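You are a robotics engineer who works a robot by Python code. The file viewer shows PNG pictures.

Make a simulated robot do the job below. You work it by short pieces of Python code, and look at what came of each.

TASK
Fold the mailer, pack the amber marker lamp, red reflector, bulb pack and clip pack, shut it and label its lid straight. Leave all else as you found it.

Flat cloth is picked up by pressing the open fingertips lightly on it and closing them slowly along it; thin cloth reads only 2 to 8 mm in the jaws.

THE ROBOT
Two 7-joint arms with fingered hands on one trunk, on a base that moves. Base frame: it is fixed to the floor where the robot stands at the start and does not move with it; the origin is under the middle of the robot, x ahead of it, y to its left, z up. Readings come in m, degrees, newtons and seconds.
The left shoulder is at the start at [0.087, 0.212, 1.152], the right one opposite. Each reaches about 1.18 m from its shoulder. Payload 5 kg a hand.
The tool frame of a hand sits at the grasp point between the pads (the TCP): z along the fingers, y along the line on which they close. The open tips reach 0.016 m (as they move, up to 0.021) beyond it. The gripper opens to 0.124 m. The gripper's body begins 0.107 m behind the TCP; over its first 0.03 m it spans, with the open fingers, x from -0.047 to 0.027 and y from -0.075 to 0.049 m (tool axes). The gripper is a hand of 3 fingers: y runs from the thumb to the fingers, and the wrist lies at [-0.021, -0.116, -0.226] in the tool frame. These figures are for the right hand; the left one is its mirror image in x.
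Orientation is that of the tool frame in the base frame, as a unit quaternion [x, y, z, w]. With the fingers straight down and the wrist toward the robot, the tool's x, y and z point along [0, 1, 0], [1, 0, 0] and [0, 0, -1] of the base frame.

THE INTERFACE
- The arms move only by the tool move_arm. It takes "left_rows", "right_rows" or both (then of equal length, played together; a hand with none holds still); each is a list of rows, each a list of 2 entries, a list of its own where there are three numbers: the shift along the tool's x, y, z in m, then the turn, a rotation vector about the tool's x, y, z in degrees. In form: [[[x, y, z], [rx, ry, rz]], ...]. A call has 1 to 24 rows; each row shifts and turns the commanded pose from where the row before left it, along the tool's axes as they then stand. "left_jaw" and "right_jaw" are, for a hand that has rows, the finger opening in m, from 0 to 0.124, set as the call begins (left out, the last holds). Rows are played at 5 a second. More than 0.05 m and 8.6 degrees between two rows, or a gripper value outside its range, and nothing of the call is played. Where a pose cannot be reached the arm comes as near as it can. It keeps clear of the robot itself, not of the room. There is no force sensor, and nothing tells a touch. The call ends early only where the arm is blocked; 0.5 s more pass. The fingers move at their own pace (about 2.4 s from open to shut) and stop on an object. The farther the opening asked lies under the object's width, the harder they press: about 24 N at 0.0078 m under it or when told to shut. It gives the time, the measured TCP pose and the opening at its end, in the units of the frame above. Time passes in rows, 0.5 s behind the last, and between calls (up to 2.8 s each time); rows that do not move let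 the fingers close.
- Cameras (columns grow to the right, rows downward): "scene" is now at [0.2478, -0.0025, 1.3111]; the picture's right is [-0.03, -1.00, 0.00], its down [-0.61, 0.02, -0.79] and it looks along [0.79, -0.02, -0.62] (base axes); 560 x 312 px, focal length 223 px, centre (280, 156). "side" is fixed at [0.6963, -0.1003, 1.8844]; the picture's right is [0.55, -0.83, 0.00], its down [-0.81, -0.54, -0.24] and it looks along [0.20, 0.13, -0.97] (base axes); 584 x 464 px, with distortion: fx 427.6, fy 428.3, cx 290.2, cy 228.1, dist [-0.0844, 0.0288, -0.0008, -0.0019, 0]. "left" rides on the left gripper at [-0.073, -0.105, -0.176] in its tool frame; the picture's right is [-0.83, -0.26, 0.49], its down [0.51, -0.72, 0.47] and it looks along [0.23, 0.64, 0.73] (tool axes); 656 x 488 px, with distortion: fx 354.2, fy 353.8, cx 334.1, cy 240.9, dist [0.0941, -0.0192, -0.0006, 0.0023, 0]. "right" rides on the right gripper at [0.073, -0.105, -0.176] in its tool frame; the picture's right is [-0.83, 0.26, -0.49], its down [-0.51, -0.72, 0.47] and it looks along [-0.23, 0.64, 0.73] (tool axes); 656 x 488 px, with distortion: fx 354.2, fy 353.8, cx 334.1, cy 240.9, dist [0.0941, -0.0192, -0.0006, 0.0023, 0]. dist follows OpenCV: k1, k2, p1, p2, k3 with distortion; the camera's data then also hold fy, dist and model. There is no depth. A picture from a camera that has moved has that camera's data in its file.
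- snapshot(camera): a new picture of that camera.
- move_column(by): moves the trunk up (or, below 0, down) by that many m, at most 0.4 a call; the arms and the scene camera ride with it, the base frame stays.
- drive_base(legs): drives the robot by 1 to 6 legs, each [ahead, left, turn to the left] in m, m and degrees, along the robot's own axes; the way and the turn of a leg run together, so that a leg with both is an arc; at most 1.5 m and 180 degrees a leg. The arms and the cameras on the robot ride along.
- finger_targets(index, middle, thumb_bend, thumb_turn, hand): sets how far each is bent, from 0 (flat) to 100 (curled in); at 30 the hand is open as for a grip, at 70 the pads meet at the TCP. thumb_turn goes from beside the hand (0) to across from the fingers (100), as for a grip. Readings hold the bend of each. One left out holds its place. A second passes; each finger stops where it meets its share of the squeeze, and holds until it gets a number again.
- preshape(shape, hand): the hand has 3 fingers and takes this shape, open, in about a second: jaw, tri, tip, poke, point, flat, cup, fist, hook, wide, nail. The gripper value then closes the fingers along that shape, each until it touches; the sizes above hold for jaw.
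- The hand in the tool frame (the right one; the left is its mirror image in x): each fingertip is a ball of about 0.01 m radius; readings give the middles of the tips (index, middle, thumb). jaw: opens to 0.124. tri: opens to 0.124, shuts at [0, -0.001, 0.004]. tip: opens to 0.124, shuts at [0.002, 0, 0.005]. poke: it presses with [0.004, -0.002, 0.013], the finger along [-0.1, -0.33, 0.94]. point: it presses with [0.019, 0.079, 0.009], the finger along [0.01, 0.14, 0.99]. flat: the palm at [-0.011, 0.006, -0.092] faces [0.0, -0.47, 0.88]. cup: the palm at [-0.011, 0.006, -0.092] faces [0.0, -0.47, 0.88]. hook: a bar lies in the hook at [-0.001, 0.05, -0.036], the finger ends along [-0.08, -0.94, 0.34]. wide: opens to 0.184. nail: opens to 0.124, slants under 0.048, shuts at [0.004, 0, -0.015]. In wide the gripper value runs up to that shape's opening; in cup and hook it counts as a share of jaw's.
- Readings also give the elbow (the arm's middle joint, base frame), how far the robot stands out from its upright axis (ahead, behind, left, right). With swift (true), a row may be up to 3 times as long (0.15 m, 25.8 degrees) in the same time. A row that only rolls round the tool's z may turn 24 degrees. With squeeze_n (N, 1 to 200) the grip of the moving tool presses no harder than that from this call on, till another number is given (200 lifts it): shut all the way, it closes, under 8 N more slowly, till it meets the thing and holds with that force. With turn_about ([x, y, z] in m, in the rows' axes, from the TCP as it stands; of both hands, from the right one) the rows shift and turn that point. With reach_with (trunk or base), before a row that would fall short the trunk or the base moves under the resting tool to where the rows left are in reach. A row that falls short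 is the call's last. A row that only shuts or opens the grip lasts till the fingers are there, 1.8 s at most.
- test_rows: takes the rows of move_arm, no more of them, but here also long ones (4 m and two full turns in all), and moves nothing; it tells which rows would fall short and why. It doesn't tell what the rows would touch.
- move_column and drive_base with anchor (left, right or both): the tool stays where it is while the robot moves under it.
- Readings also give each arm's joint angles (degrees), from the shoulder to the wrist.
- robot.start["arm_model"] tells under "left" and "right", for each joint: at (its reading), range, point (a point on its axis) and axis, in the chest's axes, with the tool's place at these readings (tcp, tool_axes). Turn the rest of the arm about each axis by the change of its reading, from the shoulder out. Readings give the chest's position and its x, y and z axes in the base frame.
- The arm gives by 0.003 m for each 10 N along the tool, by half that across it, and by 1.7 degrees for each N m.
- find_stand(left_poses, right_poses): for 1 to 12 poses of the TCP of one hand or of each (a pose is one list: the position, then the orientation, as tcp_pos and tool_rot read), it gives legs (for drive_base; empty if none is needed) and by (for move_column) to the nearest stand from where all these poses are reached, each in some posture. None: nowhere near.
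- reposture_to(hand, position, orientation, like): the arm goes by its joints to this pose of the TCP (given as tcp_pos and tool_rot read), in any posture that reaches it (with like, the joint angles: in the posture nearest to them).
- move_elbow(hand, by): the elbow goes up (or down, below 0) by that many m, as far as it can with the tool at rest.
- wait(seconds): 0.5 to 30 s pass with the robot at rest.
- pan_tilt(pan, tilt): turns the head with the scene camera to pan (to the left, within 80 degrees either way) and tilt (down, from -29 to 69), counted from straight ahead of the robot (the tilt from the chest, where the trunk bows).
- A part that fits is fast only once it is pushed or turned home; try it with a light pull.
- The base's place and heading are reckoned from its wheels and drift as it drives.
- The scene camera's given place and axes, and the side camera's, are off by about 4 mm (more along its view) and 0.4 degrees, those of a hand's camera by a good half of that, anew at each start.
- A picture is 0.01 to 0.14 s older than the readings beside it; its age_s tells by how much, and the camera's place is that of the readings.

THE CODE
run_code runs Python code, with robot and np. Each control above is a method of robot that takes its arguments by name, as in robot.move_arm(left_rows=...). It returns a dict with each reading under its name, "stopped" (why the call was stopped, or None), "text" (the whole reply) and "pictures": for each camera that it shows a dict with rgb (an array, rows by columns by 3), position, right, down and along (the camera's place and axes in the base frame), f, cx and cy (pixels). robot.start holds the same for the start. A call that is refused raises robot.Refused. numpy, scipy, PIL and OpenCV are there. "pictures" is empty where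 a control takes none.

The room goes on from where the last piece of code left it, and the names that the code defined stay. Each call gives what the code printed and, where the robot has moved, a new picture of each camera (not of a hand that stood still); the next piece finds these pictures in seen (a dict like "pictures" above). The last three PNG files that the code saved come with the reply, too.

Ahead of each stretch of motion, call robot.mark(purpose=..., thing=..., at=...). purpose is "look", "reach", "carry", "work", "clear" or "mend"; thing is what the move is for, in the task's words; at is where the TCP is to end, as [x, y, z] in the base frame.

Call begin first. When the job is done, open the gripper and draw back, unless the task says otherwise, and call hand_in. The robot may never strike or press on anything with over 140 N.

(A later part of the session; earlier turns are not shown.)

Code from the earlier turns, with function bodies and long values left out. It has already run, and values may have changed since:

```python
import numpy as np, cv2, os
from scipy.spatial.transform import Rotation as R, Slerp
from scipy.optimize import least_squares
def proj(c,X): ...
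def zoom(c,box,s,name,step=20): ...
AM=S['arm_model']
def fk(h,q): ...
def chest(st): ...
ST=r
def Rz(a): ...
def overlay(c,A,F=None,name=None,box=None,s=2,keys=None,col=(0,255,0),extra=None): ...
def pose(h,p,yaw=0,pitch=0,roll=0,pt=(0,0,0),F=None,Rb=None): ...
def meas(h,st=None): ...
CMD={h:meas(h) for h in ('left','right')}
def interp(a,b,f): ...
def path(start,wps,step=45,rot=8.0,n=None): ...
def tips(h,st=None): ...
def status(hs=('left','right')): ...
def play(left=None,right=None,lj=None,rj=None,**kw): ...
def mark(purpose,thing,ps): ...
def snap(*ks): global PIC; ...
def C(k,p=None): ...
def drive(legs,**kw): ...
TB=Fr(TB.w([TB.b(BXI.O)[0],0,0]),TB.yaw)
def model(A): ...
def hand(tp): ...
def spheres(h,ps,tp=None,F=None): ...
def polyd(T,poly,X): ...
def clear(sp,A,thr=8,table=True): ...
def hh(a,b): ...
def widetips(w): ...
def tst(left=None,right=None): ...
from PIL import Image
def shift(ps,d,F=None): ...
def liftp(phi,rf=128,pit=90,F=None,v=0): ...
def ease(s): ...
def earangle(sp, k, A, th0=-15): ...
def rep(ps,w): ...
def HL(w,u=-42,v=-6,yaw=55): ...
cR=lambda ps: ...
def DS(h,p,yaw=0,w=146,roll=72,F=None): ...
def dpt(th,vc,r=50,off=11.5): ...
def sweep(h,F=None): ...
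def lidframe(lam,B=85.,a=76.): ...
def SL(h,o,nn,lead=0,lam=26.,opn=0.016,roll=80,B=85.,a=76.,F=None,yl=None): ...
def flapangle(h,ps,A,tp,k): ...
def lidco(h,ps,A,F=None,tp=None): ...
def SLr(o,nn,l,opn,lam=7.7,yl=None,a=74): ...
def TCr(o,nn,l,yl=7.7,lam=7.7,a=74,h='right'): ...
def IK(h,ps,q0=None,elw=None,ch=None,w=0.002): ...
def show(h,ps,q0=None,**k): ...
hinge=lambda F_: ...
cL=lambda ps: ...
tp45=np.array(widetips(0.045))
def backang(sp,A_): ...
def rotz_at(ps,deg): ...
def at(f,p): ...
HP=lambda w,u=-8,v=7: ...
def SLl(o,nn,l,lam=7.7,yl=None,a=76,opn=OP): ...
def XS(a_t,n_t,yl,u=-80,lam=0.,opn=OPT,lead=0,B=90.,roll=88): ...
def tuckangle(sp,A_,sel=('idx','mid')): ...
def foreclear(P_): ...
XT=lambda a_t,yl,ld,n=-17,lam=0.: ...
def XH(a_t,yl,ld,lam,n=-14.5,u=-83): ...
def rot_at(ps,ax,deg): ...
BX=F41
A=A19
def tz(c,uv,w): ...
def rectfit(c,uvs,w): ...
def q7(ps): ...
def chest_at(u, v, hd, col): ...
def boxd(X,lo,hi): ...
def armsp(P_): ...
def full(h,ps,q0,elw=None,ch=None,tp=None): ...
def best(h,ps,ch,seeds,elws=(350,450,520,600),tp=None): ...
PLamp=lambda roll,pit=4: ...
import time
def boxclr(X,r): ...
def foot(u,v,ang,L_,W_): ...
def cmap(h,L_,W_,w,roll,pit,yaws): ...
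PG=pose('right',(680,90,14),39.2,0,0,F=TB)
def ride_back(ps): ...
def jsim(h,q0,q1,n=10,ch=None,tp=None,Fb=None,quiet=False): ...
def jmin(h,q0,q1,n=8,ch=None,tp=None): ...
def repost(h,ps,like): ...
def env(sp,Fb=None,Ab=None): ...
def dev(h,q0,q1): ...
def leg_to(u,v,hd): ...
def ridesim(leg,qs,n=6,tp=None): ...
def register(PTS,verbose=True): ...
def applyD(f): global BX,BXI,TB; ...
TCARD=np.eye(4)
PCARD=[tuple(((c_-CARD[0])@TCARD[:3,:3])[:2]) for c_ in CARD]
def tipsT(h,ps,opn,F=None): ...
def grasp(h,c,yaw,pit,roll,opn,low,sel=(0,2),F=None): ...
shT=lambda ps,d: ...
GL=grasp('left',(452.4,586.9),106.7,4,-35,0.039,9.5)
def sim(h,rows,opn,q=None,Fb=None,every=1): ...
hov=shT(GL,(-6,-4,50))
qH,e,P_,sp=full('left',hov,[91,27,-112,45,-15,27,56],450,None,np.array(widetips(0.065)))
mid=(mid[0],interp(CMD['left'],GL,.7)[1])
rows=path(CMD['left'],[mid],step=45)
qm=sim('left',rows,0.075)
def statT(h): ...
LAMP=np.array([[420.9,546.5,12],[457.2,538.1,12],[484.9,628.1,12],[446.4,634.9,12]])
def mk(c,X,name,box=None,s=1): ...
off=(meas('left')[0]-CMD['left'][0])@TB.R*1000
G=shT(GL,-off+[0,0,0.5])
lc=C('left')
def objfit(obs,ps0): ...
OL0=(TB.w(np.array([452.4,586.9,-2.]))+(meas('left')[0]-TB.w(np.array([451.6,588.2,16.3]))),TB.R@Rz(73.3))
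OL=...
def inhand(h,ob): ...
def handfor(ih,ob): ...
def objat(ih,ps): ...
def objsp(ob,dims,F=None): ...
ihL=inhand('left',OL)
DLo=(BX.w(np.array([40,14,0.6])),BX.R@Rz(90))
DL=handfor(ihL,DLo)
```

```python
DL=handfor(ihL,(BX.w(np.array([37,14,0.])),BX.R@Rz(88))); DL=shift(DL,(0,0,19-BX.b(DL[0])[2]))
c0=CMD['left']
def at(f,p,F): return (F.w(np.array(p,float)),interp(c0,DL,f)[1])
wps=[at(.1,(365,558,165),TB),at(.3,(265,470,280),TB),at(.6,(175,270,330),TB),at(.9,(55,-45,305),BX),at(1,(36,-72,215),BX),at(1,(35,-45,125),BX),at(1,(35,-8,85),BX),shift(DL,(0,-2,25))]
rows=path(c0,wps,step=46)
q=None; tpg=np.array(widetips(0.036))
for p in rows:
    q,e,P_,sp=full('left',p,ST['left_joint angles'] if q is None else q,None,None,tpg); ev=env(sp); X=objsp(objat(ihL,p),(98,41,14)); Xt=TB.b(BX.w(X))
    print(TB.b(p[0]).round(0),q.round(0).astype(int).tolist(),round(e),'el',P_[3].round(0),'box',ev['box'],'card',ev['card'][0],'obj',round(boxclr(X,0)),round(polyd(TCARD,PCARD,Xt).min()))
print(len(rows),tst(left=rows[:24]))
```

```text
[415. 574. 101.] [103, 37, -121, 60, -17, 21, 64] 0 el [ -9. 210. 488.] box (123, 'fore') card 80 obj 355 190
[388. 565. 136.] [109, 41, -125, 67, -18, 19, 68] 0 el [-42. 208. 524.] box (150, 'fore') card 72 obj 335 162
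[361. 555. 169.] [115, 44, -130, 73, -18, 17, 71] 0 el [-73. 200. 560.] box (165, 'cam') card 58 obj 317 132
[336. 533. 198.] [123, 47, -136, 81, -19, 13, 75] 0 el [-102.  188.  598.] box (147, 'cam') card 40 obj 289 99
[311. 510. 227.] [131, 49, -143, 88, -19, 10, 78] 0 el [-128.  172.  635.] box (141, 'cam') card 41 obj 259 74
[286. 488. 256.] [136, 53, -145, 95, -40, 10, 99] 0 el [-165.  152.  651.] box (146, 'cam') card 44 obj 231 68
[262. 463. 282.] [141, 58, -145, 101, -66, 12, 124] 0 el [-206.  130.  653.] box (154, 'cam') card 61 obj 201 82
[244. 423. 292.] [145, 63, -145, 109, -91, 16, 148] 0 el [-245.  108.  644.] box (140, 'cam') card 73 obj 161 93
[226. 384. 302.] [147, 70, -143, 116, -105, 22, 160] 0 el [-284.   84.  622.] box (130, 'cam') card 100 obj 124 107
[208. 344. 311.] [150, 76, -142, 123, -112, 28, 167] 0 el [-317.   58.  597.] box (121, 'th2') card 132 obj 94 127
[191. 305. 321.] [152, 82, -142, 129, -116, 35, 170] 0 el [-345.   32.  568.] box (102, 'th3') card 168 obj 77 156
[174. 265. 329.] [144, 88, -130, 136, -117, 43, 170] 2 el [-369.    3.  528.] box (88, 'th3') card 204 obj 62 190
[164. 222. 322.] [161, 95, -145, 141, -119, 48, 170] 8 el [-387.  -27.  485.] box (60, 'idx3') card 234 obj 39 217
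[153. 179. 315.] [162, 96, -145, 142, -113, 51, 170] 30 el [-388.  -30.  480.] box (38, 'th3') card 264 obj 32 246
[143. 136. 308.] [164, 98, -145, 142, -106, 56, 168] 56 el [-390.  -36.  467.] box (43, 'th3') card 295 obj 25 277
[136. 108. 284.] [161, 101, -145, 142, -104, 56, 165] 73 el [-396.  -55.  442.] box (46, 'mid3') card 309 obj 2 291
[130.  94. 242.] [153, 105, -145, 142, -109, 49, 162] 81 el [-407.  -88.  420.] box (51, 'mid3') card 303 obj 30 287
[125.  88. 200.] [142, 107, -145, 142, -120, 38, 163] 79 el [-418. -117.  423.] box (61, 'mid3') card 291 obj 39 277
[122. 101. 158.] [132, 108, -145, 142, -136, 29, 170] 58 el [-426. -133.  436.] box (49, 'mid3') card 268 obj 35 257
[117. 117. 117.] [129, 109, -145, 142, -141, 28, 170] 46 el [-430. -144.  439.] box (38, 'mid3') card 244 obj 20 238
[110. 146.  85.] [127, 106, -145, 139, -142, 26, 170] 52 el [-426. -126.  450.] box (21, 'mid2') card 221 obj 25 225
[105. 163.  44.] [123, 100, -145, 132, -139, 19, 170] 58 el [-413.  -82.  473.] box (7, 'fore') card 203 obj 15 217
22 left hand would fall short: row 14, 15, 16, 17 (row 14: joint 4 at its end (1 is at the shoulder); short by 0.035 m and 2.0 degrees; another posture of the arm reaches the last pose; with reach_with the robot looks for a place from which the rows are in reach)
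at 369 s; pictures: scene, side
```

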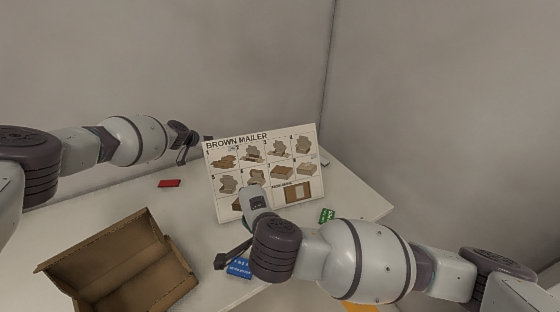

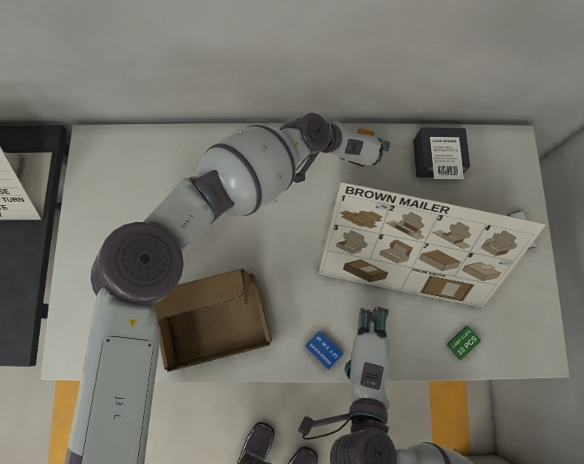

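```python
REF=np.array([204.5,566.5]); GR=grasp('left',REF,27.5,0,0,0.035,8.5,sel=(0,1,2))
DRf=pose('left',(-42,-2,14),15,0,0); DB=pose('right',(42,-10,27),25,0,0); DG=pose('right',(-42,-8,24),25,0,0)
def swd(h,ps,ch):
    s=1 if h=='left' else -1; return round(1000*np.linalg.norm(ch[0]+ch[1]@np.array([0.02,s*0.2117,0])-(ps[0]+ps[1]@np.array([0.021*s,-0.116,-0.226]))))
ent=lambda ps,d=(0,-45,100):shift(ps,d)
for st_ in ((193,-403,-29),(193,-403,-5),(260,-410,-5),(280,-415,-8),(320,-420,-10),(330,-410,0),(300,-440,-10)):
    ch=chest_at(*st_,0.181)
    print(st_,'lampE',swd('left',ent(DL,(0,-55,100)),ch),'refP',swd('left',GR,ch),'refE',swd('left',ent(DRf,(0,-30,90)),ch),'blueE',swd('right',ent(DB,(0,-25,80)),ch),'green',swd('right',PG,ch),'grE',swd('right',ent(DG,(0,-25,80)),ch))
ch=chest_at(280,-415,-8,0.181)
for nm_,ps in (('lampE',ent(DL,(0,-55,100))),('lamp',DL),('refP',GR),('refE',ent(DRf,(0,-30,90))),('ref',DRf)):
    for ew in (330,450):
        q,e,P_,sp=full('left',ps,[60,60,-70,110,20,-40,40],ew,ch); ev=env(sp); print(nm_,ew,q.round(0).astype(int).tolist(),round(e),P_[3].round(0),ev['box'])
for nm_,ps in (('green',PG),('dB',DB),('dG',DG)):
    for ew in (200,):
        q,e,P_,sp=full('right',ps,[55,27,-48,87,59,-61,-21],ew,ch); ev=env(sp); print(nm_,ew,q.round(0).astype(int).tolist(),round(e),P_[3].round(0),'pil',ev['pillar'][0])
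```

```text
(193, -403, -29) lampE 319 refP 802 refE 320 blueE 582 green 680 grE 598
(193, -403, -5) lampE 385 refP 882 refE 389 blueE 509 green 611 grE 532
(260, -410, -5) lampE 389 refP 880 refE 395 blueE 544 green 579 grE 575
(280, -415, -8) lampE 387 refP 872 refE 393 blueE 567 green 581 grE 599
(320, -420, -10) lampE 393 refP 869 refE 399 blueE 598 green 573 grE 633
(330, -410, 0) lampE 414 refP 893 refE 422 blueE 566 green 534 grE 605
(300, -440, -10) lampE 405 refP 888 refE 412 blueE 603 green 597 grE 635
lampE 330 [16, 69, -29, 140, 27, -44, -10] 0 [-355. -256.  330.] (40, 'mid3')
lampE 450 [73, 79, -92, 140, 12, -38, 18] 0 [-367. -179.  450.] (40, 'mid3')
lamp 330 [32, 68, -52, 125, 19, -32, -3] 0 [-343. -213.  330.] (14, 'idx1')
lamp 450 [89, 70, -118, 125, -9, -30, 40] 0 [-334. -111.  450.] (14, 'idx1')
refP 330 [79, 25, -69, 47, 66, -43, 0] 0 [-37.  75. 330.] (-20, 'fore')
refP 450 [99, 23, -124, 47, 112, -23, 1] 0 [-18. 114. 450.] (63, 'fore')
refE 330 [17, 68, -25, 139, 26, -75, 65] 0 [-354. -252.  330.] (20, 'th3')
refE 450 [68, 79, -83, 139, 25, -67, 82] 0 [-370. -187.  450.] (20, 'th3')
ref 330 [26, 68, -43, 128, 19, -64, 70] 0 [-348. -227.  330.] (14, 'th1')
ref 450 [85, 73, -110, 128, 16, -58, 92] 0 [-348. -136.  450.] (14, 'th1')
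green 200 [17, 49, -11, 111, 65, -65, -28] 0 [ 852. -413.  200.] pil 8
dB 200 [62, 14, -77, 105, 28, -69, 37] 0 [622. -76. 200.] pil 328
dG 200 [63, 5, -81, 100, 24, -71, 42] 0 [552. -57. 200.] pil 356
at 369 s; pictures: none, as the robot has not moved
```

```python
c0=CMD['left']
def at(f,p,F): return (F.w(np.array(p,float)),interp(c0,DL,f)[1])
wA=[at(.0,(370,570,135),TB),at(.0,(275,520,190),TB),at(.0,(258,420,195),TB)]
rowsA=path(c0,wA,step=46)
def simo(h,rows,opn,ih,dims,q=None,ch=None,other=None,every=1):
    tp=np.array(widetips(opn))
    for i,p in enumerate(rows):
        q,e,P_,sp=full(h,p,ST[h+'_joint angles'] if q is None else q,None,ch,tp)
        if i%every and i!=len(rows)-1: continue
        ev=env(sp); s=''
        if ih is not None:
            X=objsp(objat(ih,p),dims); s='obj %d %d'%(boxclr(X,0),polyd(TCARD,PCARD,TB.b(BX.w(X))).min())
        if other is not None: s+=' other %d'%hh(sp,other)[0]
        print(TB.b(p[0]).round(0),q.round(0).astype(int).tolist(),round(e),'el',P_[3].round(0),'box',ev['box'],'card',ev['card'][0],'pil',ev['pillar'][0],s)
    return q
qa=simo('left',rowsA,0.036,ihL,(98,41,14))
dv=-88; ch0=chest(ST); ch2=(ch0[0]+TB.R@np.array([0,dv,0])/1000,ch0[1])
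c1=shT(rowsA[-1],(0,dv,0))
def armnow(h,ch=None,ps=None):
    cp_,cr_=ch or chest(ST); x,Rm,pts,_=fk(h,ST[h+'_joint angles']); ps=(cp_+cr_@x,cr_@Rm); a=armsp(TB.b(cp_+pts@cr_.T)); s=spheres(h,ps,None,F=TB); return (np.r_[a[0],s[0]],np.r_[a[1],s[1]],np.r_[a[2],s[2]])
wB=[at(.2,(265,200,190),TB),at(.7,(245,115,150),TB),at(1,(105,-62,112),BX),at(1,(45,-35,106),BX),at(1,(35,-2,70),BX),shift(DL,(0,-2,22))]
rowsB=path(c1,wB,step=44)
qb=simo('left',rowsB,0.036,ihL,(98,41,14),qa,ch2,armnow('right',ch2))
```

```text
[409. 576.  98.] [102, 37, -119, 58, -17, 23, 63] 0 el [-12. 210. 482.] box (122, 'fore') card 90 pil 637 obj 353 192
[376. 571. 130.] [107, 42, -122, 64, -18, 23, 64] 0 el [-50. 206. 510.] box (148, 'fore') card 83 pil 670 obj 332 166
[340. 554. 152.] [111, 47, -125, 72, -19, 21, 66] 0 el [-92. 197. 535.] box (165, 'fore') card 64 pil 706 obj 303 138
[304. 535. 173.] [116, 51, -128, 78, -21, 21, 67] 0 el [-133.  184.  557.] box (154, 'cam') card 59 pil 742 obj 275 120
[273. 511. 190.] [121, 56, -132, 85, -23, 20, 69] 0 el [-170.  167.  576.] box (145, 'cam') card 66 pil 773 obj 243 111
[266. 465. 193.] [127, 58, -138, 94, -25, 15, 72] 0 el [-193.  152.  595.] box (109, 'cam') card 48 pil 780 obj 198 90
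[258. 420. 195.] [133, 60, -145, 102, -28, 10, 75] 0 el [-212.  138.  613.] box (77, 'cam') card 43 pil 788 obj 154 80
[260. 292. 193.] [134, 63, -145, 109, -69, 7, 115] 1 el [-230.   40.  609.] box (9, 'cam') card 76 pil 785 obj 65 52 other 182
[262. 252. 192.] [122, 70, -128, 116, -112, 16, 154] 0 el [-268.   22.  553.] box (23, 'th1') card 101 pil 782 obj 66 71 other 150
[264. 212. 190.] [116, 73, -121, 122, -129, 22, 170] 0 el [-283.   11.  532.] box (28, 'th1') card 130 pil 779 obj 69 97 other 119
[259. 175. 178.] [65, 75, -67, 128, -136, 37, 170] 1 el [-307.  -24.  426.] box (37, 'th2') card 154 pil 783 obj 74 122 other 100
[251. 139. 161.] [30, 65, -31, 134, -145, 52, 170] 0 el [-305.  -75.  315.] box (53, 'th2') card 176 pil 784 obj 67 145 other 91
[235. 114. 143.] [17, 56, -20, 138, -154, 60, 170] 0 el [-296. -129.  245.] box (51, 'th3') card 191 pil 779 obj 45 163 other 99
[202. 112. 120.] [8, 52, -12, 138, -159, 61, 170] 0 el [-301. -179.  217.] box (33, 'idx3') card 195 pil 802 obj 21 176 other 122
[165. 116. 110.] [0, 53, -6, 138, -159, 58, 170] 0 el [-327. -207.  231.] box (16, 'idx3') card 210 pil 833 obj 12 197 other 152
[126. 123. 105.] [-8, 56, 2, 137, -156, 52, 169] 0 el [-357. -226.  263.] box (33, 'mid2') card 230 pil 833 obj 7 224 other 191
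[111. 147.  76.] [-8, 57, 1, 132, -155, 47, 167] 0 el [-359. -227.  265.] box (23, 'mid1') card 216 pil 833 obj 24 220 other 217
[105. 163.  41.] [-7, 56, -1, 127, -155, 42, 165] 0 el [-353. -228.  256.] box (16, 'idx1') card 202 pil 833 obj 15 216 other 238
at 369 s; pictures: none, as the robot has not moved
```

```python
wA=[at(.0,(370,570,140),TB),at(.0,(272,525,205),TB),at(.0,(256,440,222),TB)]
rowsA=path(c0,wA,step=46); qa=simo('left',rowsA,0.036,ihL,(98,41,14),every=2)
t_=tst(left=rowsA); print(t_); assert t_.startswith('every')
play(left=rowsA); statT('left')
b_=TB.b(np.r_[ST['robot x, y, heading'][:2],0]); LEG=leg_to(b_[0],b_[1]-90,ST['robot x, y, heading'][2]-TB.yaw-90); print(LEG)
ridesim(LEG,{'left':ST['left_joint angles']},n=3,tp=tpg)
```

```text
[410. 577.  99.] [102, 37, -119, 58, -17, 23, 63] 0 el [-11. 210. 482.] box (122, 'fore') card 89 pil 636 obj 354 193
[345. 558. 157.] [111, 46, -125, 71, -19, 22, 66] 0 el [-87. 199. 537.] box (168, 'fore') card 66 pil 701 obj 310 140
[274. 526. 204.] [121, 55, -131, 82, -23, 22, 69] 0 el [-163.  169.  579.] box (164, 'cam') card 73 pil 772 obj 259 117
[256. 440. 222.] [135, 60, -145, 99, -28, 13, 76] 0 el [-210.  136.  623.] box (110, 'cam') card 49 pil 790 obj 174 87
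every row is in reach
left tcp [256.7 438.6 220.5] err [ 0.7 -1.4 -1.5] w 0.0282 [59.0, 64.0, 60.0, 100.0] elb [-228.  133.  592.] q [ 129.   63. -135.   99.  -47.   16.   92.] tips [[280.1, 426.5, 213.2], [279.6, 446.8, 226.7], [231.8, 448.5, 215.9]]
[-0.079, -0.044, -0.0]
0.0 base [ 193. -400.] left [258. 439. 222.] box 110 card 47 pil 788 | 
0.33 base [ 193. -430.] left [258. 409. 222.] box 93 card 48 pil 788 | 
0.67 base [ 193. -460.] left [258. 379. 222.] box 77 card 50 pil 788 | 
1.0 base [ 193. -490.] left [258. 349. 222.] box 61 card 60 pil 788 |
at 371 s; pictures: scene, left, side
```

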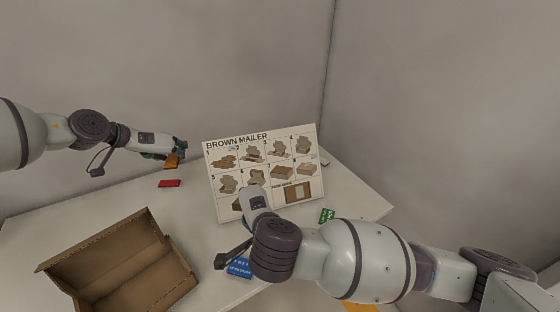

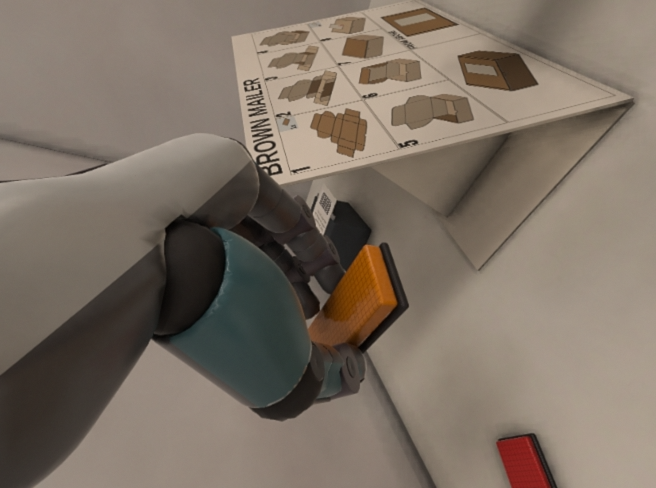

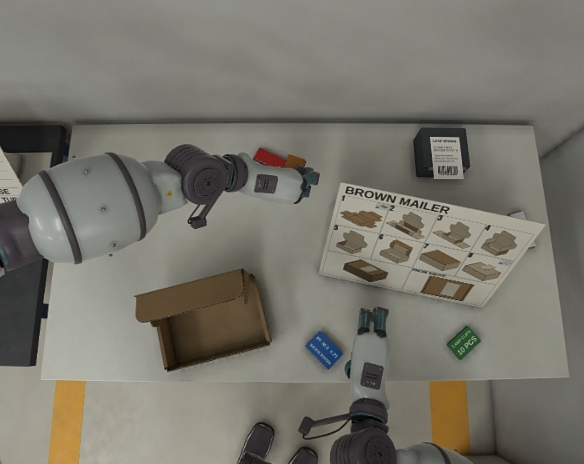

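```python
drive([LEG])
print(TB.b(np.r_[ST['robot x, y, heading'][:2],0]).round(0),ST['robot x, y, heading'][2]-TB.yaw-90)
statT('left'); statT('right')
snap()
```

```text
[ 197. -493. -823.] -28.333986813549075
left tcp [256.2 348.3 220.5] err [ 5.1  0.9 -1.5] w 0.0301 [60.0, 63.0, 59.0, 100.0] elb [-228.   40.  593.] q [ 129.   63. -135.   99.  -47.   16.   92.] tips [[278.6, 336.6, 213.7], [280.1, 356.9, 227.2], [230.7, 358.0, 215.2]]
right tcp [403.7  26.7 177.2] err [ 1.4 -2.8 -0.8] w 0.0456 [55.0, 56.0, 55.0, 100.0] elb [ 735. -398.  218.] q [ 59.  31. -74. 133.  -6. -88.  69.] tips [[403.3, 58.7, 186.0], [428.0, 51.8, 186.0], [396.2, -1.1, 159.0]]
at 373 s; pictures: scene, right, left, side
```

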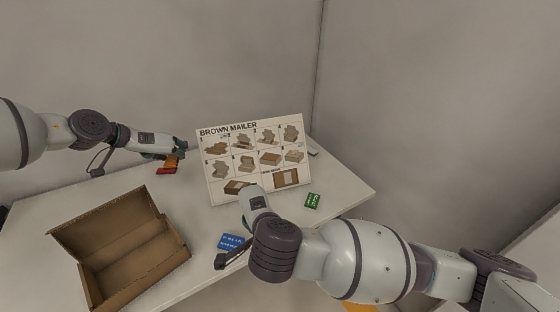

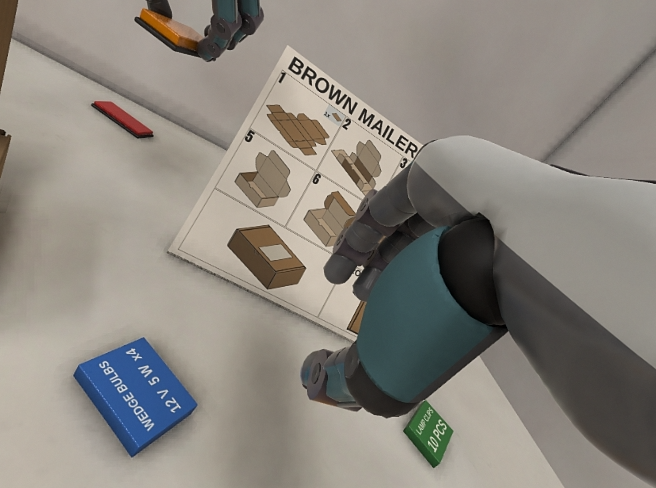

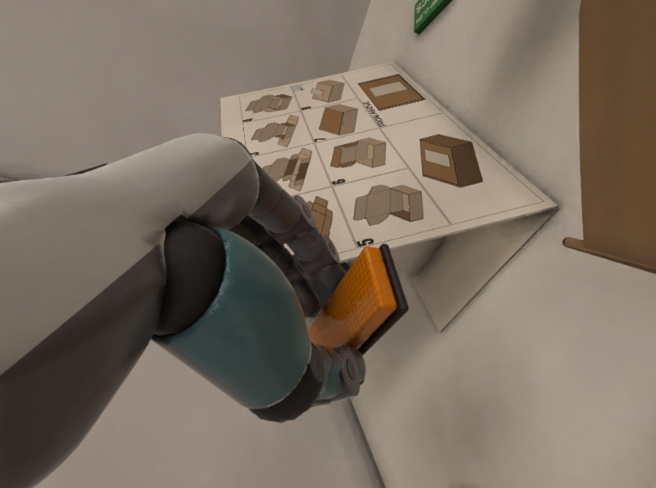

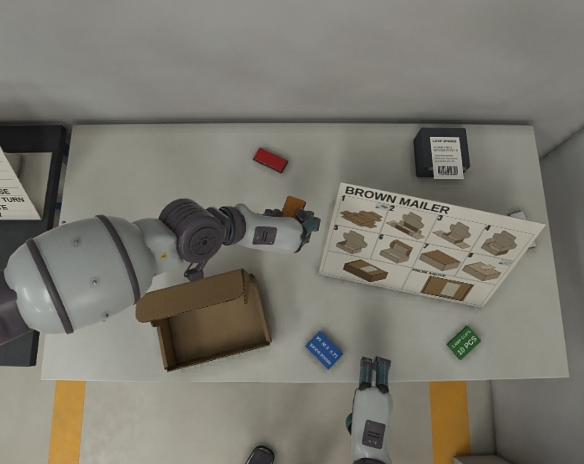

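```python
lc=C('left'); rc=C('right'); sc=C('scene'); sd=C('side')
status()
PTS={'cTL':[(None,(340.3,182.3)),(rc,(287.5,45)),(sc,(195,128))],'cBL':[(None,(318,272.5)),(rc,(167,251)),(lc,(558,207)),(sc,(211.5,206))],'cBR':[(None,(481.5,307)),(lc,(393,62)),(sc,(311,181))],'cTR':[(None,(545,224)),(lc,(221,97)),(sc,(303,112))],
'rFR':[(None,(281,171)),(rc,(137.5,134))],
'b1':[(None,(319.3,330.3)),(rc,(141,337))],'b2':[(None,(342.7,353.2)),(rc,(196.5,402))],'b3':[(None,(330,367)),(rc,(139,447))],'b4':[(None,(304.8,345.5)),(rc,(78,366))],
'g2':[(None,(467.4,325.7)),(rc,(426,399))],'g3':[(None,(480.6,340)),(rc,(452.5,431))],'g4':[(None,(460,359.3)),(rc,(437,464))]}
fD=register(PTS)
zoom(rc,(60,325,210,465),5,'a.png',step=10)
```

```text
left tcp [227.4 151.4 220.5] err [ 5.2 -0.4 -1.5] [-0.   0.2 -0.6] w 0.0301 wide [60.0, 63.0, 59.0, 100.0] elb [-318.  -26.  593.] q [ 129.   63. -135.   99.  -47.   16.   92.]
   tips [[246.2, 134.5, 213.7], [252.7, 153.8, 227.2], [205.2, 167.2, 215.2]]
right tcp [ 289.9 -196.9  177.2] err [ 0.6 -3.1 -0.8] [ 0.1 -0.1 -0.1] w 0.0456 wide [55.0, 56.0, 55.0, 100.0] elb [ 504. -691.  218.] q [ 59.  31. -74. 133.  -6. -88.  69.]
   tips [[297.6, -165.7, 186.0], [319.7, -178.5, 186.0], [275.7, -221.9, 159.0]]
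shift [ 0.74  2.52 -0.33]
cTL [358.3 408.7 262. ] 2.4
cBL [326.9 262.5  -1.6] 2.2
cBR [737.9 175.1   3.1] 1.7
cTR [772.5 320.4 261.5] 2.3
rFR [233.3 534.3  -0.3] 0.3
b1 [328.2 122.3   8.3] 0.1
b2 [383.   68.3  11.6] 0.0
b3 [352.1  36.1   0.7] 1.5
b4 [293.6  86.6   6.3] 1.1
g2 [692.  129.3  10.5] 0.1
g3 [724.   94.4   6.6] 0.0
g4 [668.8  50.2   5.1] 0.5
at 373 s; pictures: a.png
```

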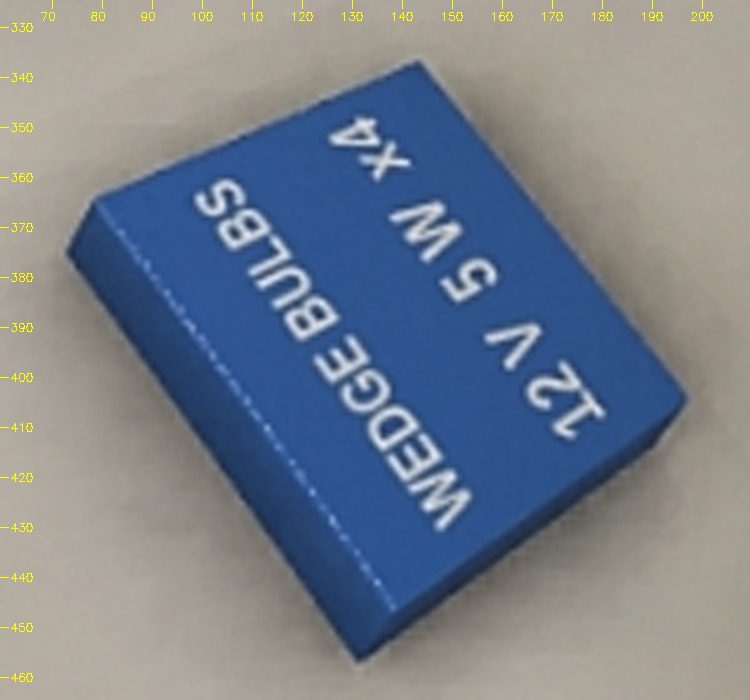

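```python
applyD(fD)
BLUE1=C('right')
CMD['left']=shT(meas('left'),(-0.7,1.4,1.5)); CMD['right']=shT(meas('right'),(0,0,0.8))
DL=handfor(ihL,(BX.w(np.array([37,14,0.])),BX.R@Rz(88))); DL=shift(DL,(0,0,19-BX.b(DL[0])[2]))
c0=CMD['left']
wB=[at(.2,(268,225,215),TB),at(.7,(248,118,165),TB),at(1,(108,-66,120),BX),at(1,(45,-36,113),BX),at(1,(35,-2,72),BX),shift(DL,(0,-2,24))]
rowsB=path(c0,wB,step=44)
qb=simo('left',rowsB,0.036,ihL,(98,41,14),None,None,armnow('right'))
print(tst(left=rowsB+[DL]))
sd=C('side'); sc=C('scene')
overlay(sc,A,name='a.png',s=5,box=(30,170,210,312),keys=['F','B','L','T','oL','oR','dL','dR'])
```

```text
[259. 305. 220.] [137, 62, -145, 107, -61, 9, 109] 0 el [-228.   30.  621.] box (36, 'cam') card 79 pil 786 obj 68 57 other 200
[264. 263. 217.] [129, 68, -134, 114, -104, 15, 150] 0 el [-259.   17.  579.] box (36, 'th1') card 104 pil 780 obj 68 73 other 163
[267. 221. 213.] [122, 71, -125, 121, -125, 22, 170] 0 el [-276.    7.  551.] box (26, 'th1') card 132 pil 776 obj 73 100 other 128
[260. 183. 195.] [68, 74, -67, 127, -134, 39, 170] 1 el [-303.  -27.  430.] box (41, 'th2') card 155 pil 781 obj 74 123 other 105
[253. 145. 177.] [34, 65, -33, 133, -143, 53, 170] 0 el [-300.  -73.  322.] box (50, 'th2') card 178 pil 785 obj 70 147 other 91
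[238. 116. 157.] [20, 57, -21, 137, -152, 61, 170] 0 el [-291. -124.  252.] box (65, 'th3') card 195 pil 777 obj 52 167 other 96
[206. 110. 130.] [10, 53, -13, 138, -158, 62, 170] 0 el [-297. -177.  220.] box (42, 'th3') card 199 pil 798 obj 26 178 other 120
[168. 113. 117.] [2, 54, -7, 138, -158, 58, 170] 0 el [-324. -206.  233.] box (24, 'idx3') card 213 pil 831 obj 19 199 other 150
[126. 121. 113.] [-7, 57, 2, 137, -154, 52, 169] 0 el [-356. -227.  266.] box (32, 'mid3') card 233 pil 831 obj 15 227 other 192
[112. 145.  81.] [-7, 57, 1, 132, -154, 47, 167] 0 el [-357. -230.  267.] box (23, 'mid2') card 218 pil 831 obj 23 221 other 217
[105. 163.  43.] [-6, 56, -2, 127, -154, 42, 165] 0 el [-351. -231.  256.] box (16, 'idx1') card 203 pil 831 obj 15 216 other 239
every row is in reach
at 373 s; pictures: scene, side, a.png
```

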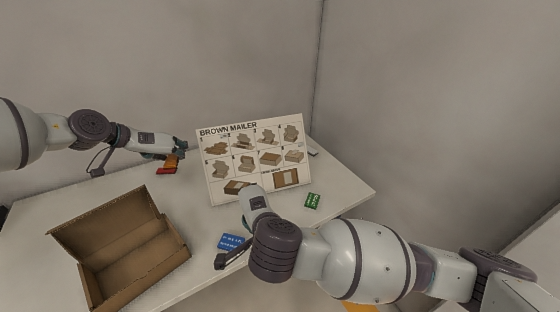

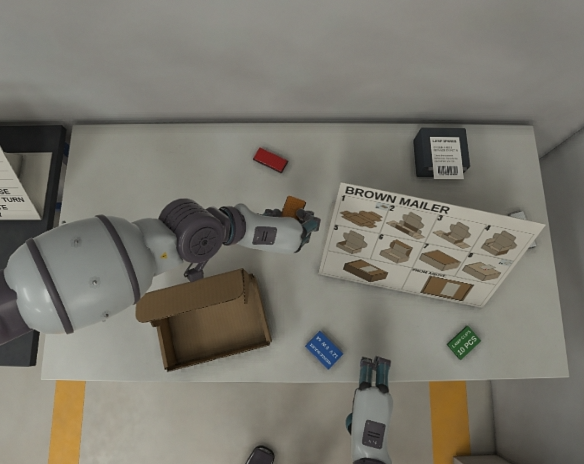

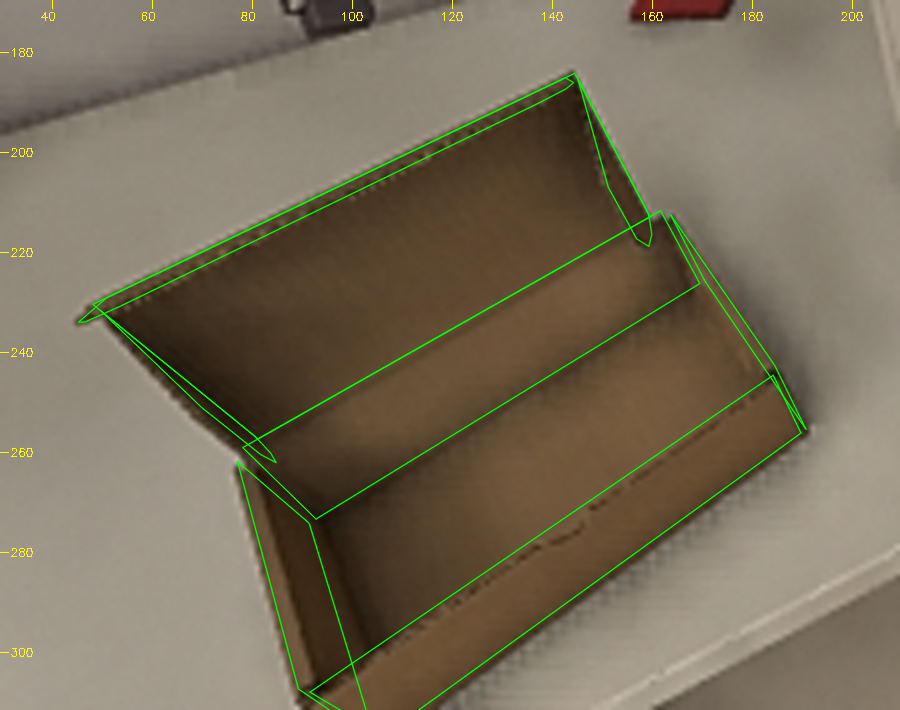

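```python
mark('carry','amber marker lamp',DL)
play(left=rowsB[:8])
statT('left')
snap()
```

```text
left tcp [168.  113.4 117.8] err [0.2 0.2 0.6] w 0.0292 [59.0, 64.0, 60.0, 100.0] elb [-312. -221.  218.] q [   2.   51.   -4.  138. -156.   59.  166.] tips [[193.7, 117.0, 110.7], [182.4, 133.7, 124.7], [141.2, 108.0, 112.5]]
at 378 s; pictures: scene, left, side
```

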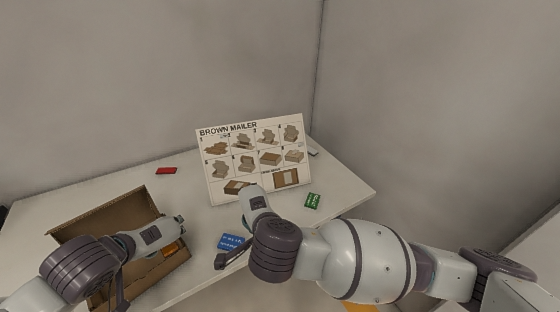

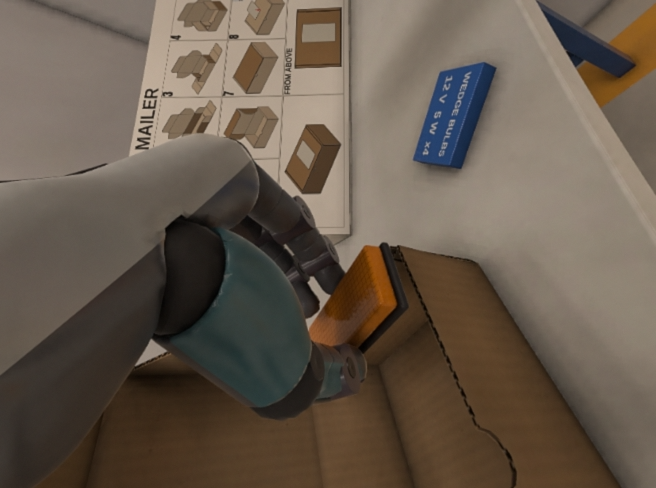

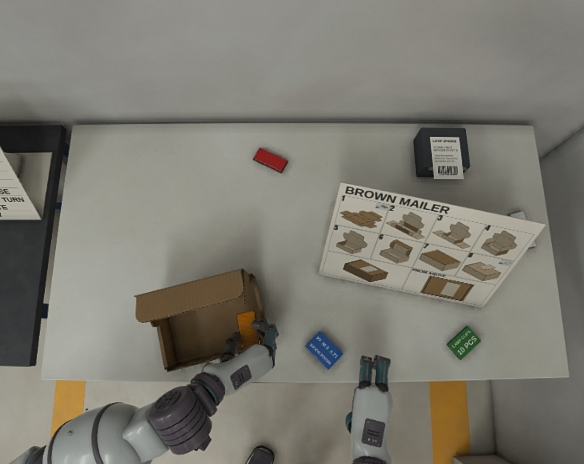

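```python
BLUE2=C('left')
play(left=rowsB[8:])
off=(meas('left')[0]-CMD['left'][0])@BX.R*1000; print(off.round(1))
D=shift(DL,-off); play(left=[shift(D,(0,0,8)),shift(D,(0,0,1)),shift(D,(0,0,-0.5))])
status(('left',))
snap('left'); zoom(C('left'),(250,180,530,440),3,'a.png')
```

```text
[ 1.2 -2.7  0.9]
left tcp [34.6 12.6 19.3] err [ 1.2 -1.8  1.7] [ 0.1 -0.3  0.1] w 0.029 wide [59.0, 65.0, 60.0, 100.0] elb [-444. -360.  146.] q [  -5.   36.    8.  124. -147.   50.  139.]
   tips [[61.4, 9.4, 12.0], [52.6, 27.6, 26.3], [7.3, 12.9, 13.9]]
at 380 s; pictures: scene, left, side, a.png
```

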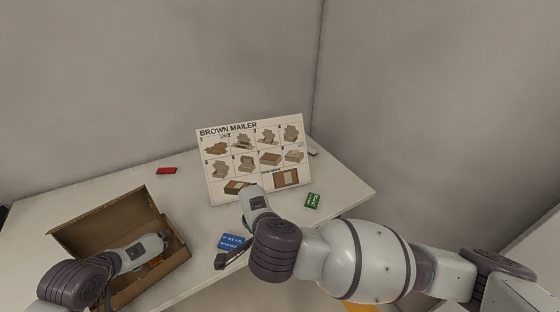

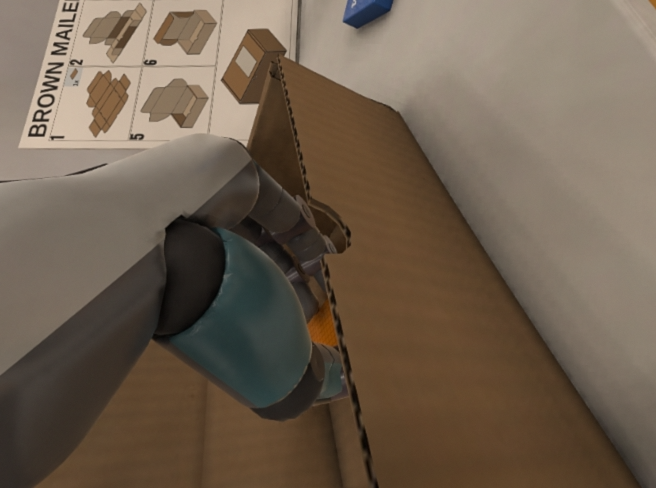

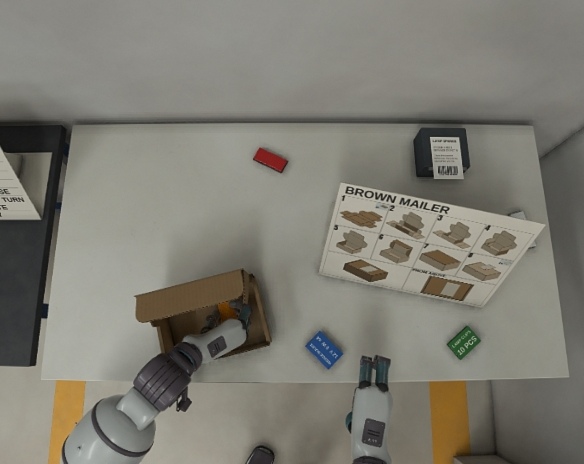

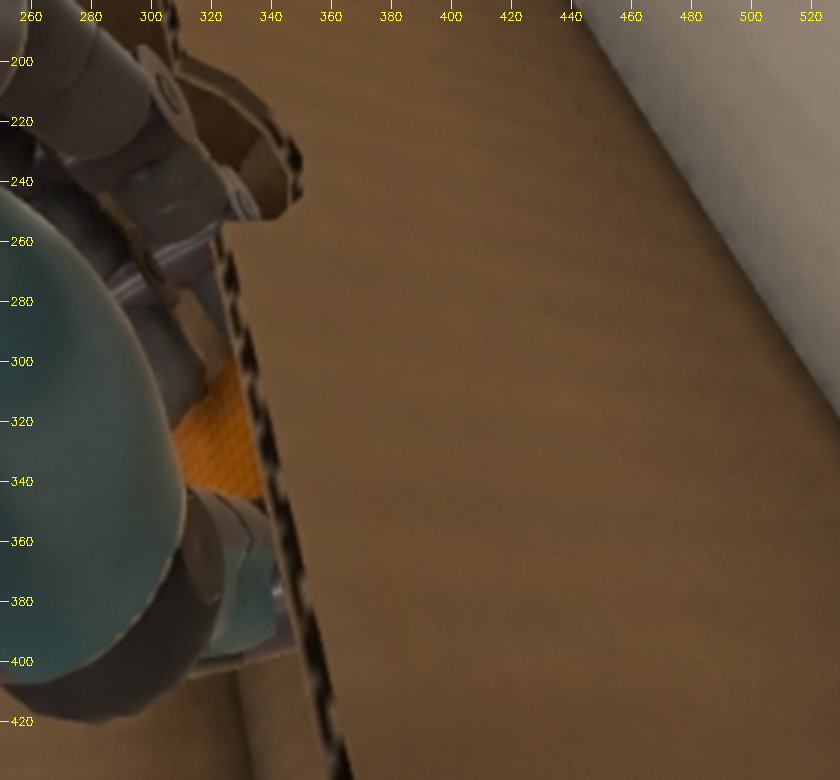

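```python
D=CMD['left']
ex=[shift(D,(0,-3,25)),shift(D,(0,-14,65)),shift(D,(-5,-45,100))]
rows=[D,D]+path(D,ex,step=35)
simo('left',rows[2:],0.052,None,None); print(tst(left=rows))
mark('clear','amber marker lamp',ex[-1])
play(left=rows,lj=0.054)
status(('left',))
snap()
GR=grasp('left',REF,27.5,0,0,0.035,8.5,sel=(0,1,2)); hovR=shT(GR,(-3,-6,50))
for ew in (440,470,500):
    q,e,P_,sp=full('left',hovR,[99,23,-124,47,112,-23,1],ew); print(ew,q.round(0),round(e),P_[3].round(0),env(sp)['box'])
qH,e,P_,sp=full('left',hovR,[99,23,-124,47,112,-23,1],480)
jsim('left',ST['left_joint angles'],qH); print(dev('left',ST['left_joint angles'],qH))
```

```text
[104. 164.  46.] [-4, 37, 9, 127, -146, 53, 140] 0 el [-273. -308.  150.] box (13, 'idx1') card 198 pil 832 
[105. 156.  73.] [-4, 38, 10, 130, -145, 56, 142] 0 el [-276. -303.  154.] box (15, 'mid1') card 209 pil 832 
[107. 141.  96.] [-5, 38, 11, 133, -146, 59, 143] 0 el [-280. -305.  157.] box (19, 'mid2') card 224 pil 832 
[109. 122. 118.] [-6, 38, 13, 137, -146, 62, 145] 0 el [-284. -310.  160.] box (31, 'mid2') card 242 pil 832 
every row is in reach
left tcp [ 30.4 -34.2 116.8] err [ 1.9 -3.6 -0.8] [-0.  -0.   0.1] w 0.0534 wide [53.0, 53.0, 53.0, 100.0] elb [-464. -355.  164.] q [  -6.   38.   12.  138. -146.   62.  146.]
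   tips [[68.4, -36.4, 110.7], [66.6, -17.8, 124.2], [-6.6, -32.5, 112.0]]
440 [  94.   43. -103.   49.   91.  -33.   10.] 0 [-67. 101. 440.] (77, 'fore')
470 [ 100.   42. -118.   49.  103.  -27.    9.] 0 [-54. 107. 470.] (92, 'fore')
500 [ 106.   38. -135.   49.  121.  -22.    3.] 0 [-31. 113. 500.] (103, 'fore')
0.0 tcp [110. 120. 117.] wr [ 18. -23. 307.] el [-286. -310.  160.] box (35, 'mid2') card 245 tab 140
0.1 tcp [259.  83.  95.] wr [ 79.  21. 264.] el [-249. -251.  143.] box (9, 'th3') card 191 tab 114
0.2 tcp [372.  48. 109.] wr [146.  56. 226.] el [-211. -192.  140.] box (49, 'wrist') card 208 tab 111
0.3 tcp [452.  39. 131.] wr [209.  83. 193.] el [-175. -134.  149.] box (36, 'fore') card 208 tab 96
0.4 tcp [508.  66. 134.] wr [259. 110. 163.] el [-142.  -79.  171.] box (18, 'fore') card 158 tab 90
0.5 tcp [544. 125. 105.] wr [292. 141. 138.] el [-112.  -29.  204.] box (10, 'fore') card 108 tab 84
0.6 tcp [546. 206.  51.] wr [303. 185. 122.] el [-87.  15. 246.] box (-22, 'fore') card 5 tab 43
0.7 tcp [505. 302.  -4.] wr [291. 244. 121.] el [-67.  52. 297.] box (-72, 'fore') card -22 tab 5
0.8 tcp [421. 400. -31.] wr [257. 316. 144.] el [-54.  80. 354.] box (-80, 'fore') card 11 tab -6
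0.9 tcp [312. 489. -10.] wr [202. 394. 199.] el [-47.  99. 416.] box (1, 'fore') card 38 tab 26
1.0 tcp [203. 560.  63.] wr [131. 467. 289.] el [-47. 109. 480.] box (96, 'fore') card 121 tab 97
423
at 383 s; pictures: scene, left, side
```

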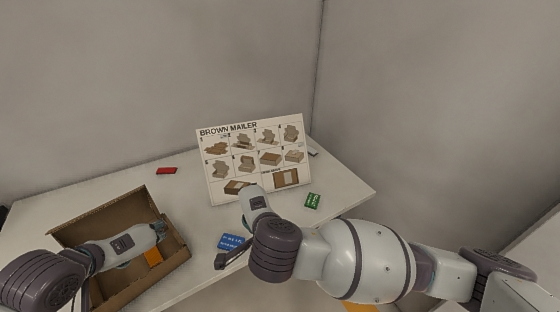

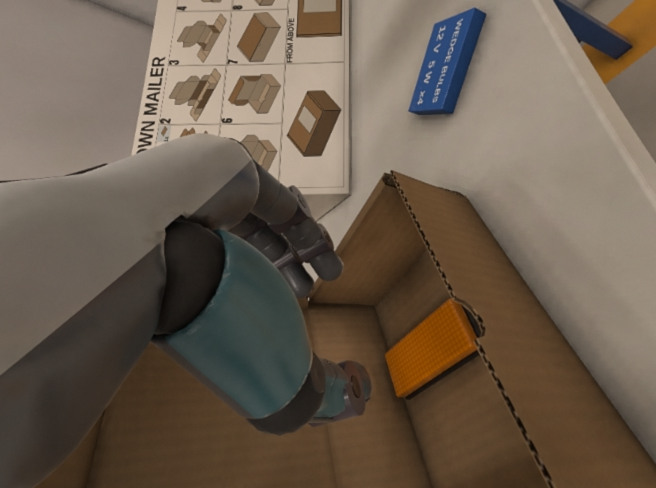

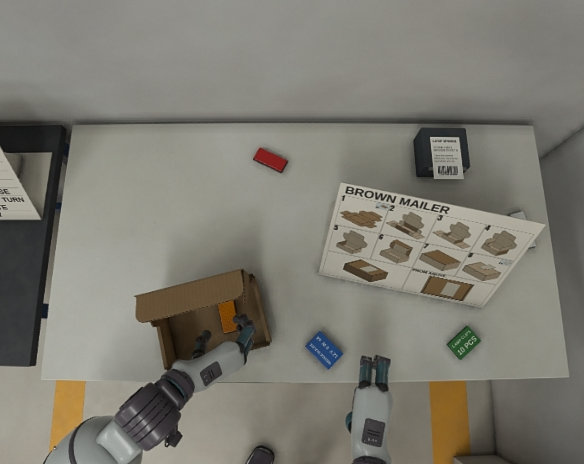

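```python
def mkcheck(h,other=None,tp=None,ch=None,Ab=None,extra=None):
    cp_,cr_=ch or chest(ST); Sx,n=hand(tp45 if tp is None else tp); Sx=Sx[::2]; n=n[::2]; Xh=Sx[:,:3]*([1,1,1] if h=='right' else [-1,1,1]); rh=Sx[:,3]
    Mq=[(T,poly) for k,(T,poly) in model(Ab or A).items() if k in ('F','L','T','dL','dR','oL','oR')]
    oth=None if other is None else (other[0][::2],other[1][::2])
    def chk(q):
        x,Rm,pts,_=fk(h,q); p=cp_+cr_@x; Rw=cr_@Rm; P_=TB.b(cp_+pts@cr_.T); a=armsp(P_)
        X=np.r_[TB.b(p+Xh@Rw.T/1000),a[0][::2]]; r=np.r_[rh,a[1][::2]]; Xb=BX.b(TB.w(X))
        k=np.linalg.norm(Xb-[0,0,130],axis=1)<380
        d=min([(polyd(T,poly,Xb[k])-r[k]).min() for T,poly in Mq]) if k.any() else 200
        d=min(d,(polyd(TCARD,PCARD,X)-r).min(),(boxd(X,(-1500,0,-32),(930,680,-2))-r).min(),(700-X[:,1]-r).min(),(boxd(X,(591,485,0),(709,625,82))-r).min(),(boxd(X,(-900,380,0),(-395,560,300))-r).min(),(boxd(X,(935,-900,-900),(1200,-385,2000))-r).min())
        if oth is not None: d=min(d,(np.linalg.norm(X[:,None]-oth[0][None],axis=2)-r[:,None]-oth[1][None]).min()-20)
        return TB.b(p),d
    return chk
def segcost(chk,q0,q1,n=8,skip0=False,skip1=False):
    o=[chk(q0*(1-f)+q1*f) for f in np.linspace(0,1,n+1)]; P_=np.array([a for a,b in o]); D_=np.array([b for a,b in o])
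    d=P_[-1]-P_[0]; t=np.clip((P_-P_[0])@d/(d@d+1e-9),0,1); dv_=np.linalg.norm(P_-P_[0]-t[:,None]*d,axis=1).max(); sink=min(P_[0,2],P_[-1,2])-P_[:,2].min()
    return np.linalg.norm(np.diff(P_,axis=0),axis=1).sum(),dv_,sink,D_[(1 if skip0 else 0):(-1 if skip1 else None)].min()
def via(h,q0,q1,chk,init,iters=260,want=45,seed=0,T=40):
    rs=np.random.RandomState(seed); rg=np.array(AM[h]['range']); q0=np.array(q0,float); q1=np.array(q1,float)
    def J(q):
        a=segcost(chk,q0,q,skip0=True); b=segcost(chk,q,q1,skip1=True)
        return a[0]+b[0]+1.5*(np.abs(q-q0).max()+np.abs(q1-q).max())+sum(12*max(0,s[1]-165)+15*max(0,s[2]-30)+25*max(0,want-s[3]) for s in (a,b)),a,b
    best=min(((J(np.array(q,float)),np.array(q,float)) for q in init),key=lambda z:z[0][0]); sg=18.; t0=time.time()
    for i in range(iters):
        q=np.clip(best[1]+rs.randn(7)*sg*rs.choice([.3,1.]),rg[:,0]+8,rg[:,1]-8); j=J(q)
        if j[0]<best[0][0]: best=(j,q)
        sg=max(4,sg*0.994)
        if time.time()-t0>T: break
    return best
chk=mkcheck('left',armnow('right'),np.array(widetips(0.055))); t0=time.time()
b=via('left',ST['left_joint angles'],qH,chk,[[40,70,-40,125,-100,30,110],[60,80,-60,120,-60,10,90],[30,75,-20,125,-120,45,130],[80,80,-80,115,-20,0,70]],iters=900,T=60)
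print(b[1].round(0),np.round(b[0][1]),np.round(b[0][2]),time.time()-t0)
jsim('left',ST['left_joint angles'],b[1],n=5); jsim('left',b[1],qH,n=6)
```

```text
[ 75.  96. -60. 122. -59.  37. 152.] [409. 153.   0.  46.] [556.  97.   1.  45.] 55.298564195632935
0.0 tcp [110. 120. 117.] wr [ 18. -23. 307.] el [-286. -310.  160.] box (35, 'mid2') card 245 tab 140
0.2 tcp [228. 116. 168.] wr [ 76.  23. 350.] el [-289. -183.  206.] box (59, 'th3') card 206 tab 193
0.4 tcp [270. 104. 209.] wr [102.  59. 395.] el [-299.  -96.  290.] box (83, 'th2') card 228 tab 233
0.6 tcp [256. 108. 248.] wr [ 90.  94. 441.] el [-322.  -61.  390.] box (72, 'th2') card 244 tab 276
0.8 tcp [206. 132. 298.] wr [ 37. 126. 489.] el [-356.  -78.  482.] box (46, 'th3') card 260 tab 326
1.0 tcp [133. 164. 363.] wr [-54. 141. 534.] el [-396. -140.  542.] box (76, 'th3') card 303 tab 386
0.0 tcp [133. 164. 363.] wr [-54. 141. 534.] el [-396. -140.  542.] box (76, 'th3') card 303 tab 386
0.2 tcp [189. 245. 354.] wr [-41. 219. 461.] el [-361.  -83.  502.] box (75, 'th3') card 215 tab 357
0.3 tcp [220. 354. 311.] wr [-12. 284. 387.] el [-314.  -29.  474.] box (96, 'th2') card 129 tab 305
0.5 tcp [227. 454. 228.] wr [ 23. 335. 323.] el [-256.   19.  458.] box (71, 'fore') card 118 tab 228
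0.7 tcp [216. 518. 134.] wr [ 60. 380. 279.] el [-190.   59.  454.] box (58, 'fore') card 180 tab 150
0.8 tcp [201. 548.  70.] wr [ 95. 424. 265.] el [-120.   90.  462.] box (68, 'fore') card 144 tab 102
1.0 tcp [203. 560.  63.] wr [131. 467. 289.] el [-47. 109. 480.] box (96, 'fore') card 121 tab 97
at 383 s; pictures: none, as the robot has not moved
```

```python
def qpose(h,q):
    cp_,cr_=chest(ST); x,Rm,_,_=fk(h,q); return (cp_+cr_@x,cr_@Rm)
mark('reach','red reflector',GR)
repost('left',qpose('left',b[1]),b[1]); print(np.round(ST['left_joint angles']))
s_=segcost(chk,np.array(ST['left_joint angles']),qH,n=12,skip1=True); print(np.round(s_)); assert s_[3]>30
repost('left',hovR,qH)
statT('left')
snap(); lc=C('left')
RF=np.array([[249.3,562.1,6],[232.6,532,6],[160.2,570.6,6],[175.8,601.4,6]])
mk(lc,TB.w(RF),'a.png',(270,200,550,460),3)
```

```text
[ 72.  96. -58. 122. -58.  36. 151.]
[557.  90.   7.  41.]
left tcp [203.6 558.9  63.5] err [ 0.3 -1.   0. ] w 0.0533 [53.0, 53.0, 53.0, 100.0] elb [-53. 104. 466.] q [ 100.   42. -117.   49.  102.  -27.    9.] tips [[227.4, 588.8, 58.6], [206.8, 599.0, 59.0], [185.9, 526.3, 59.7]]
at 394 s; pictures: scene, left, side, a.png
```

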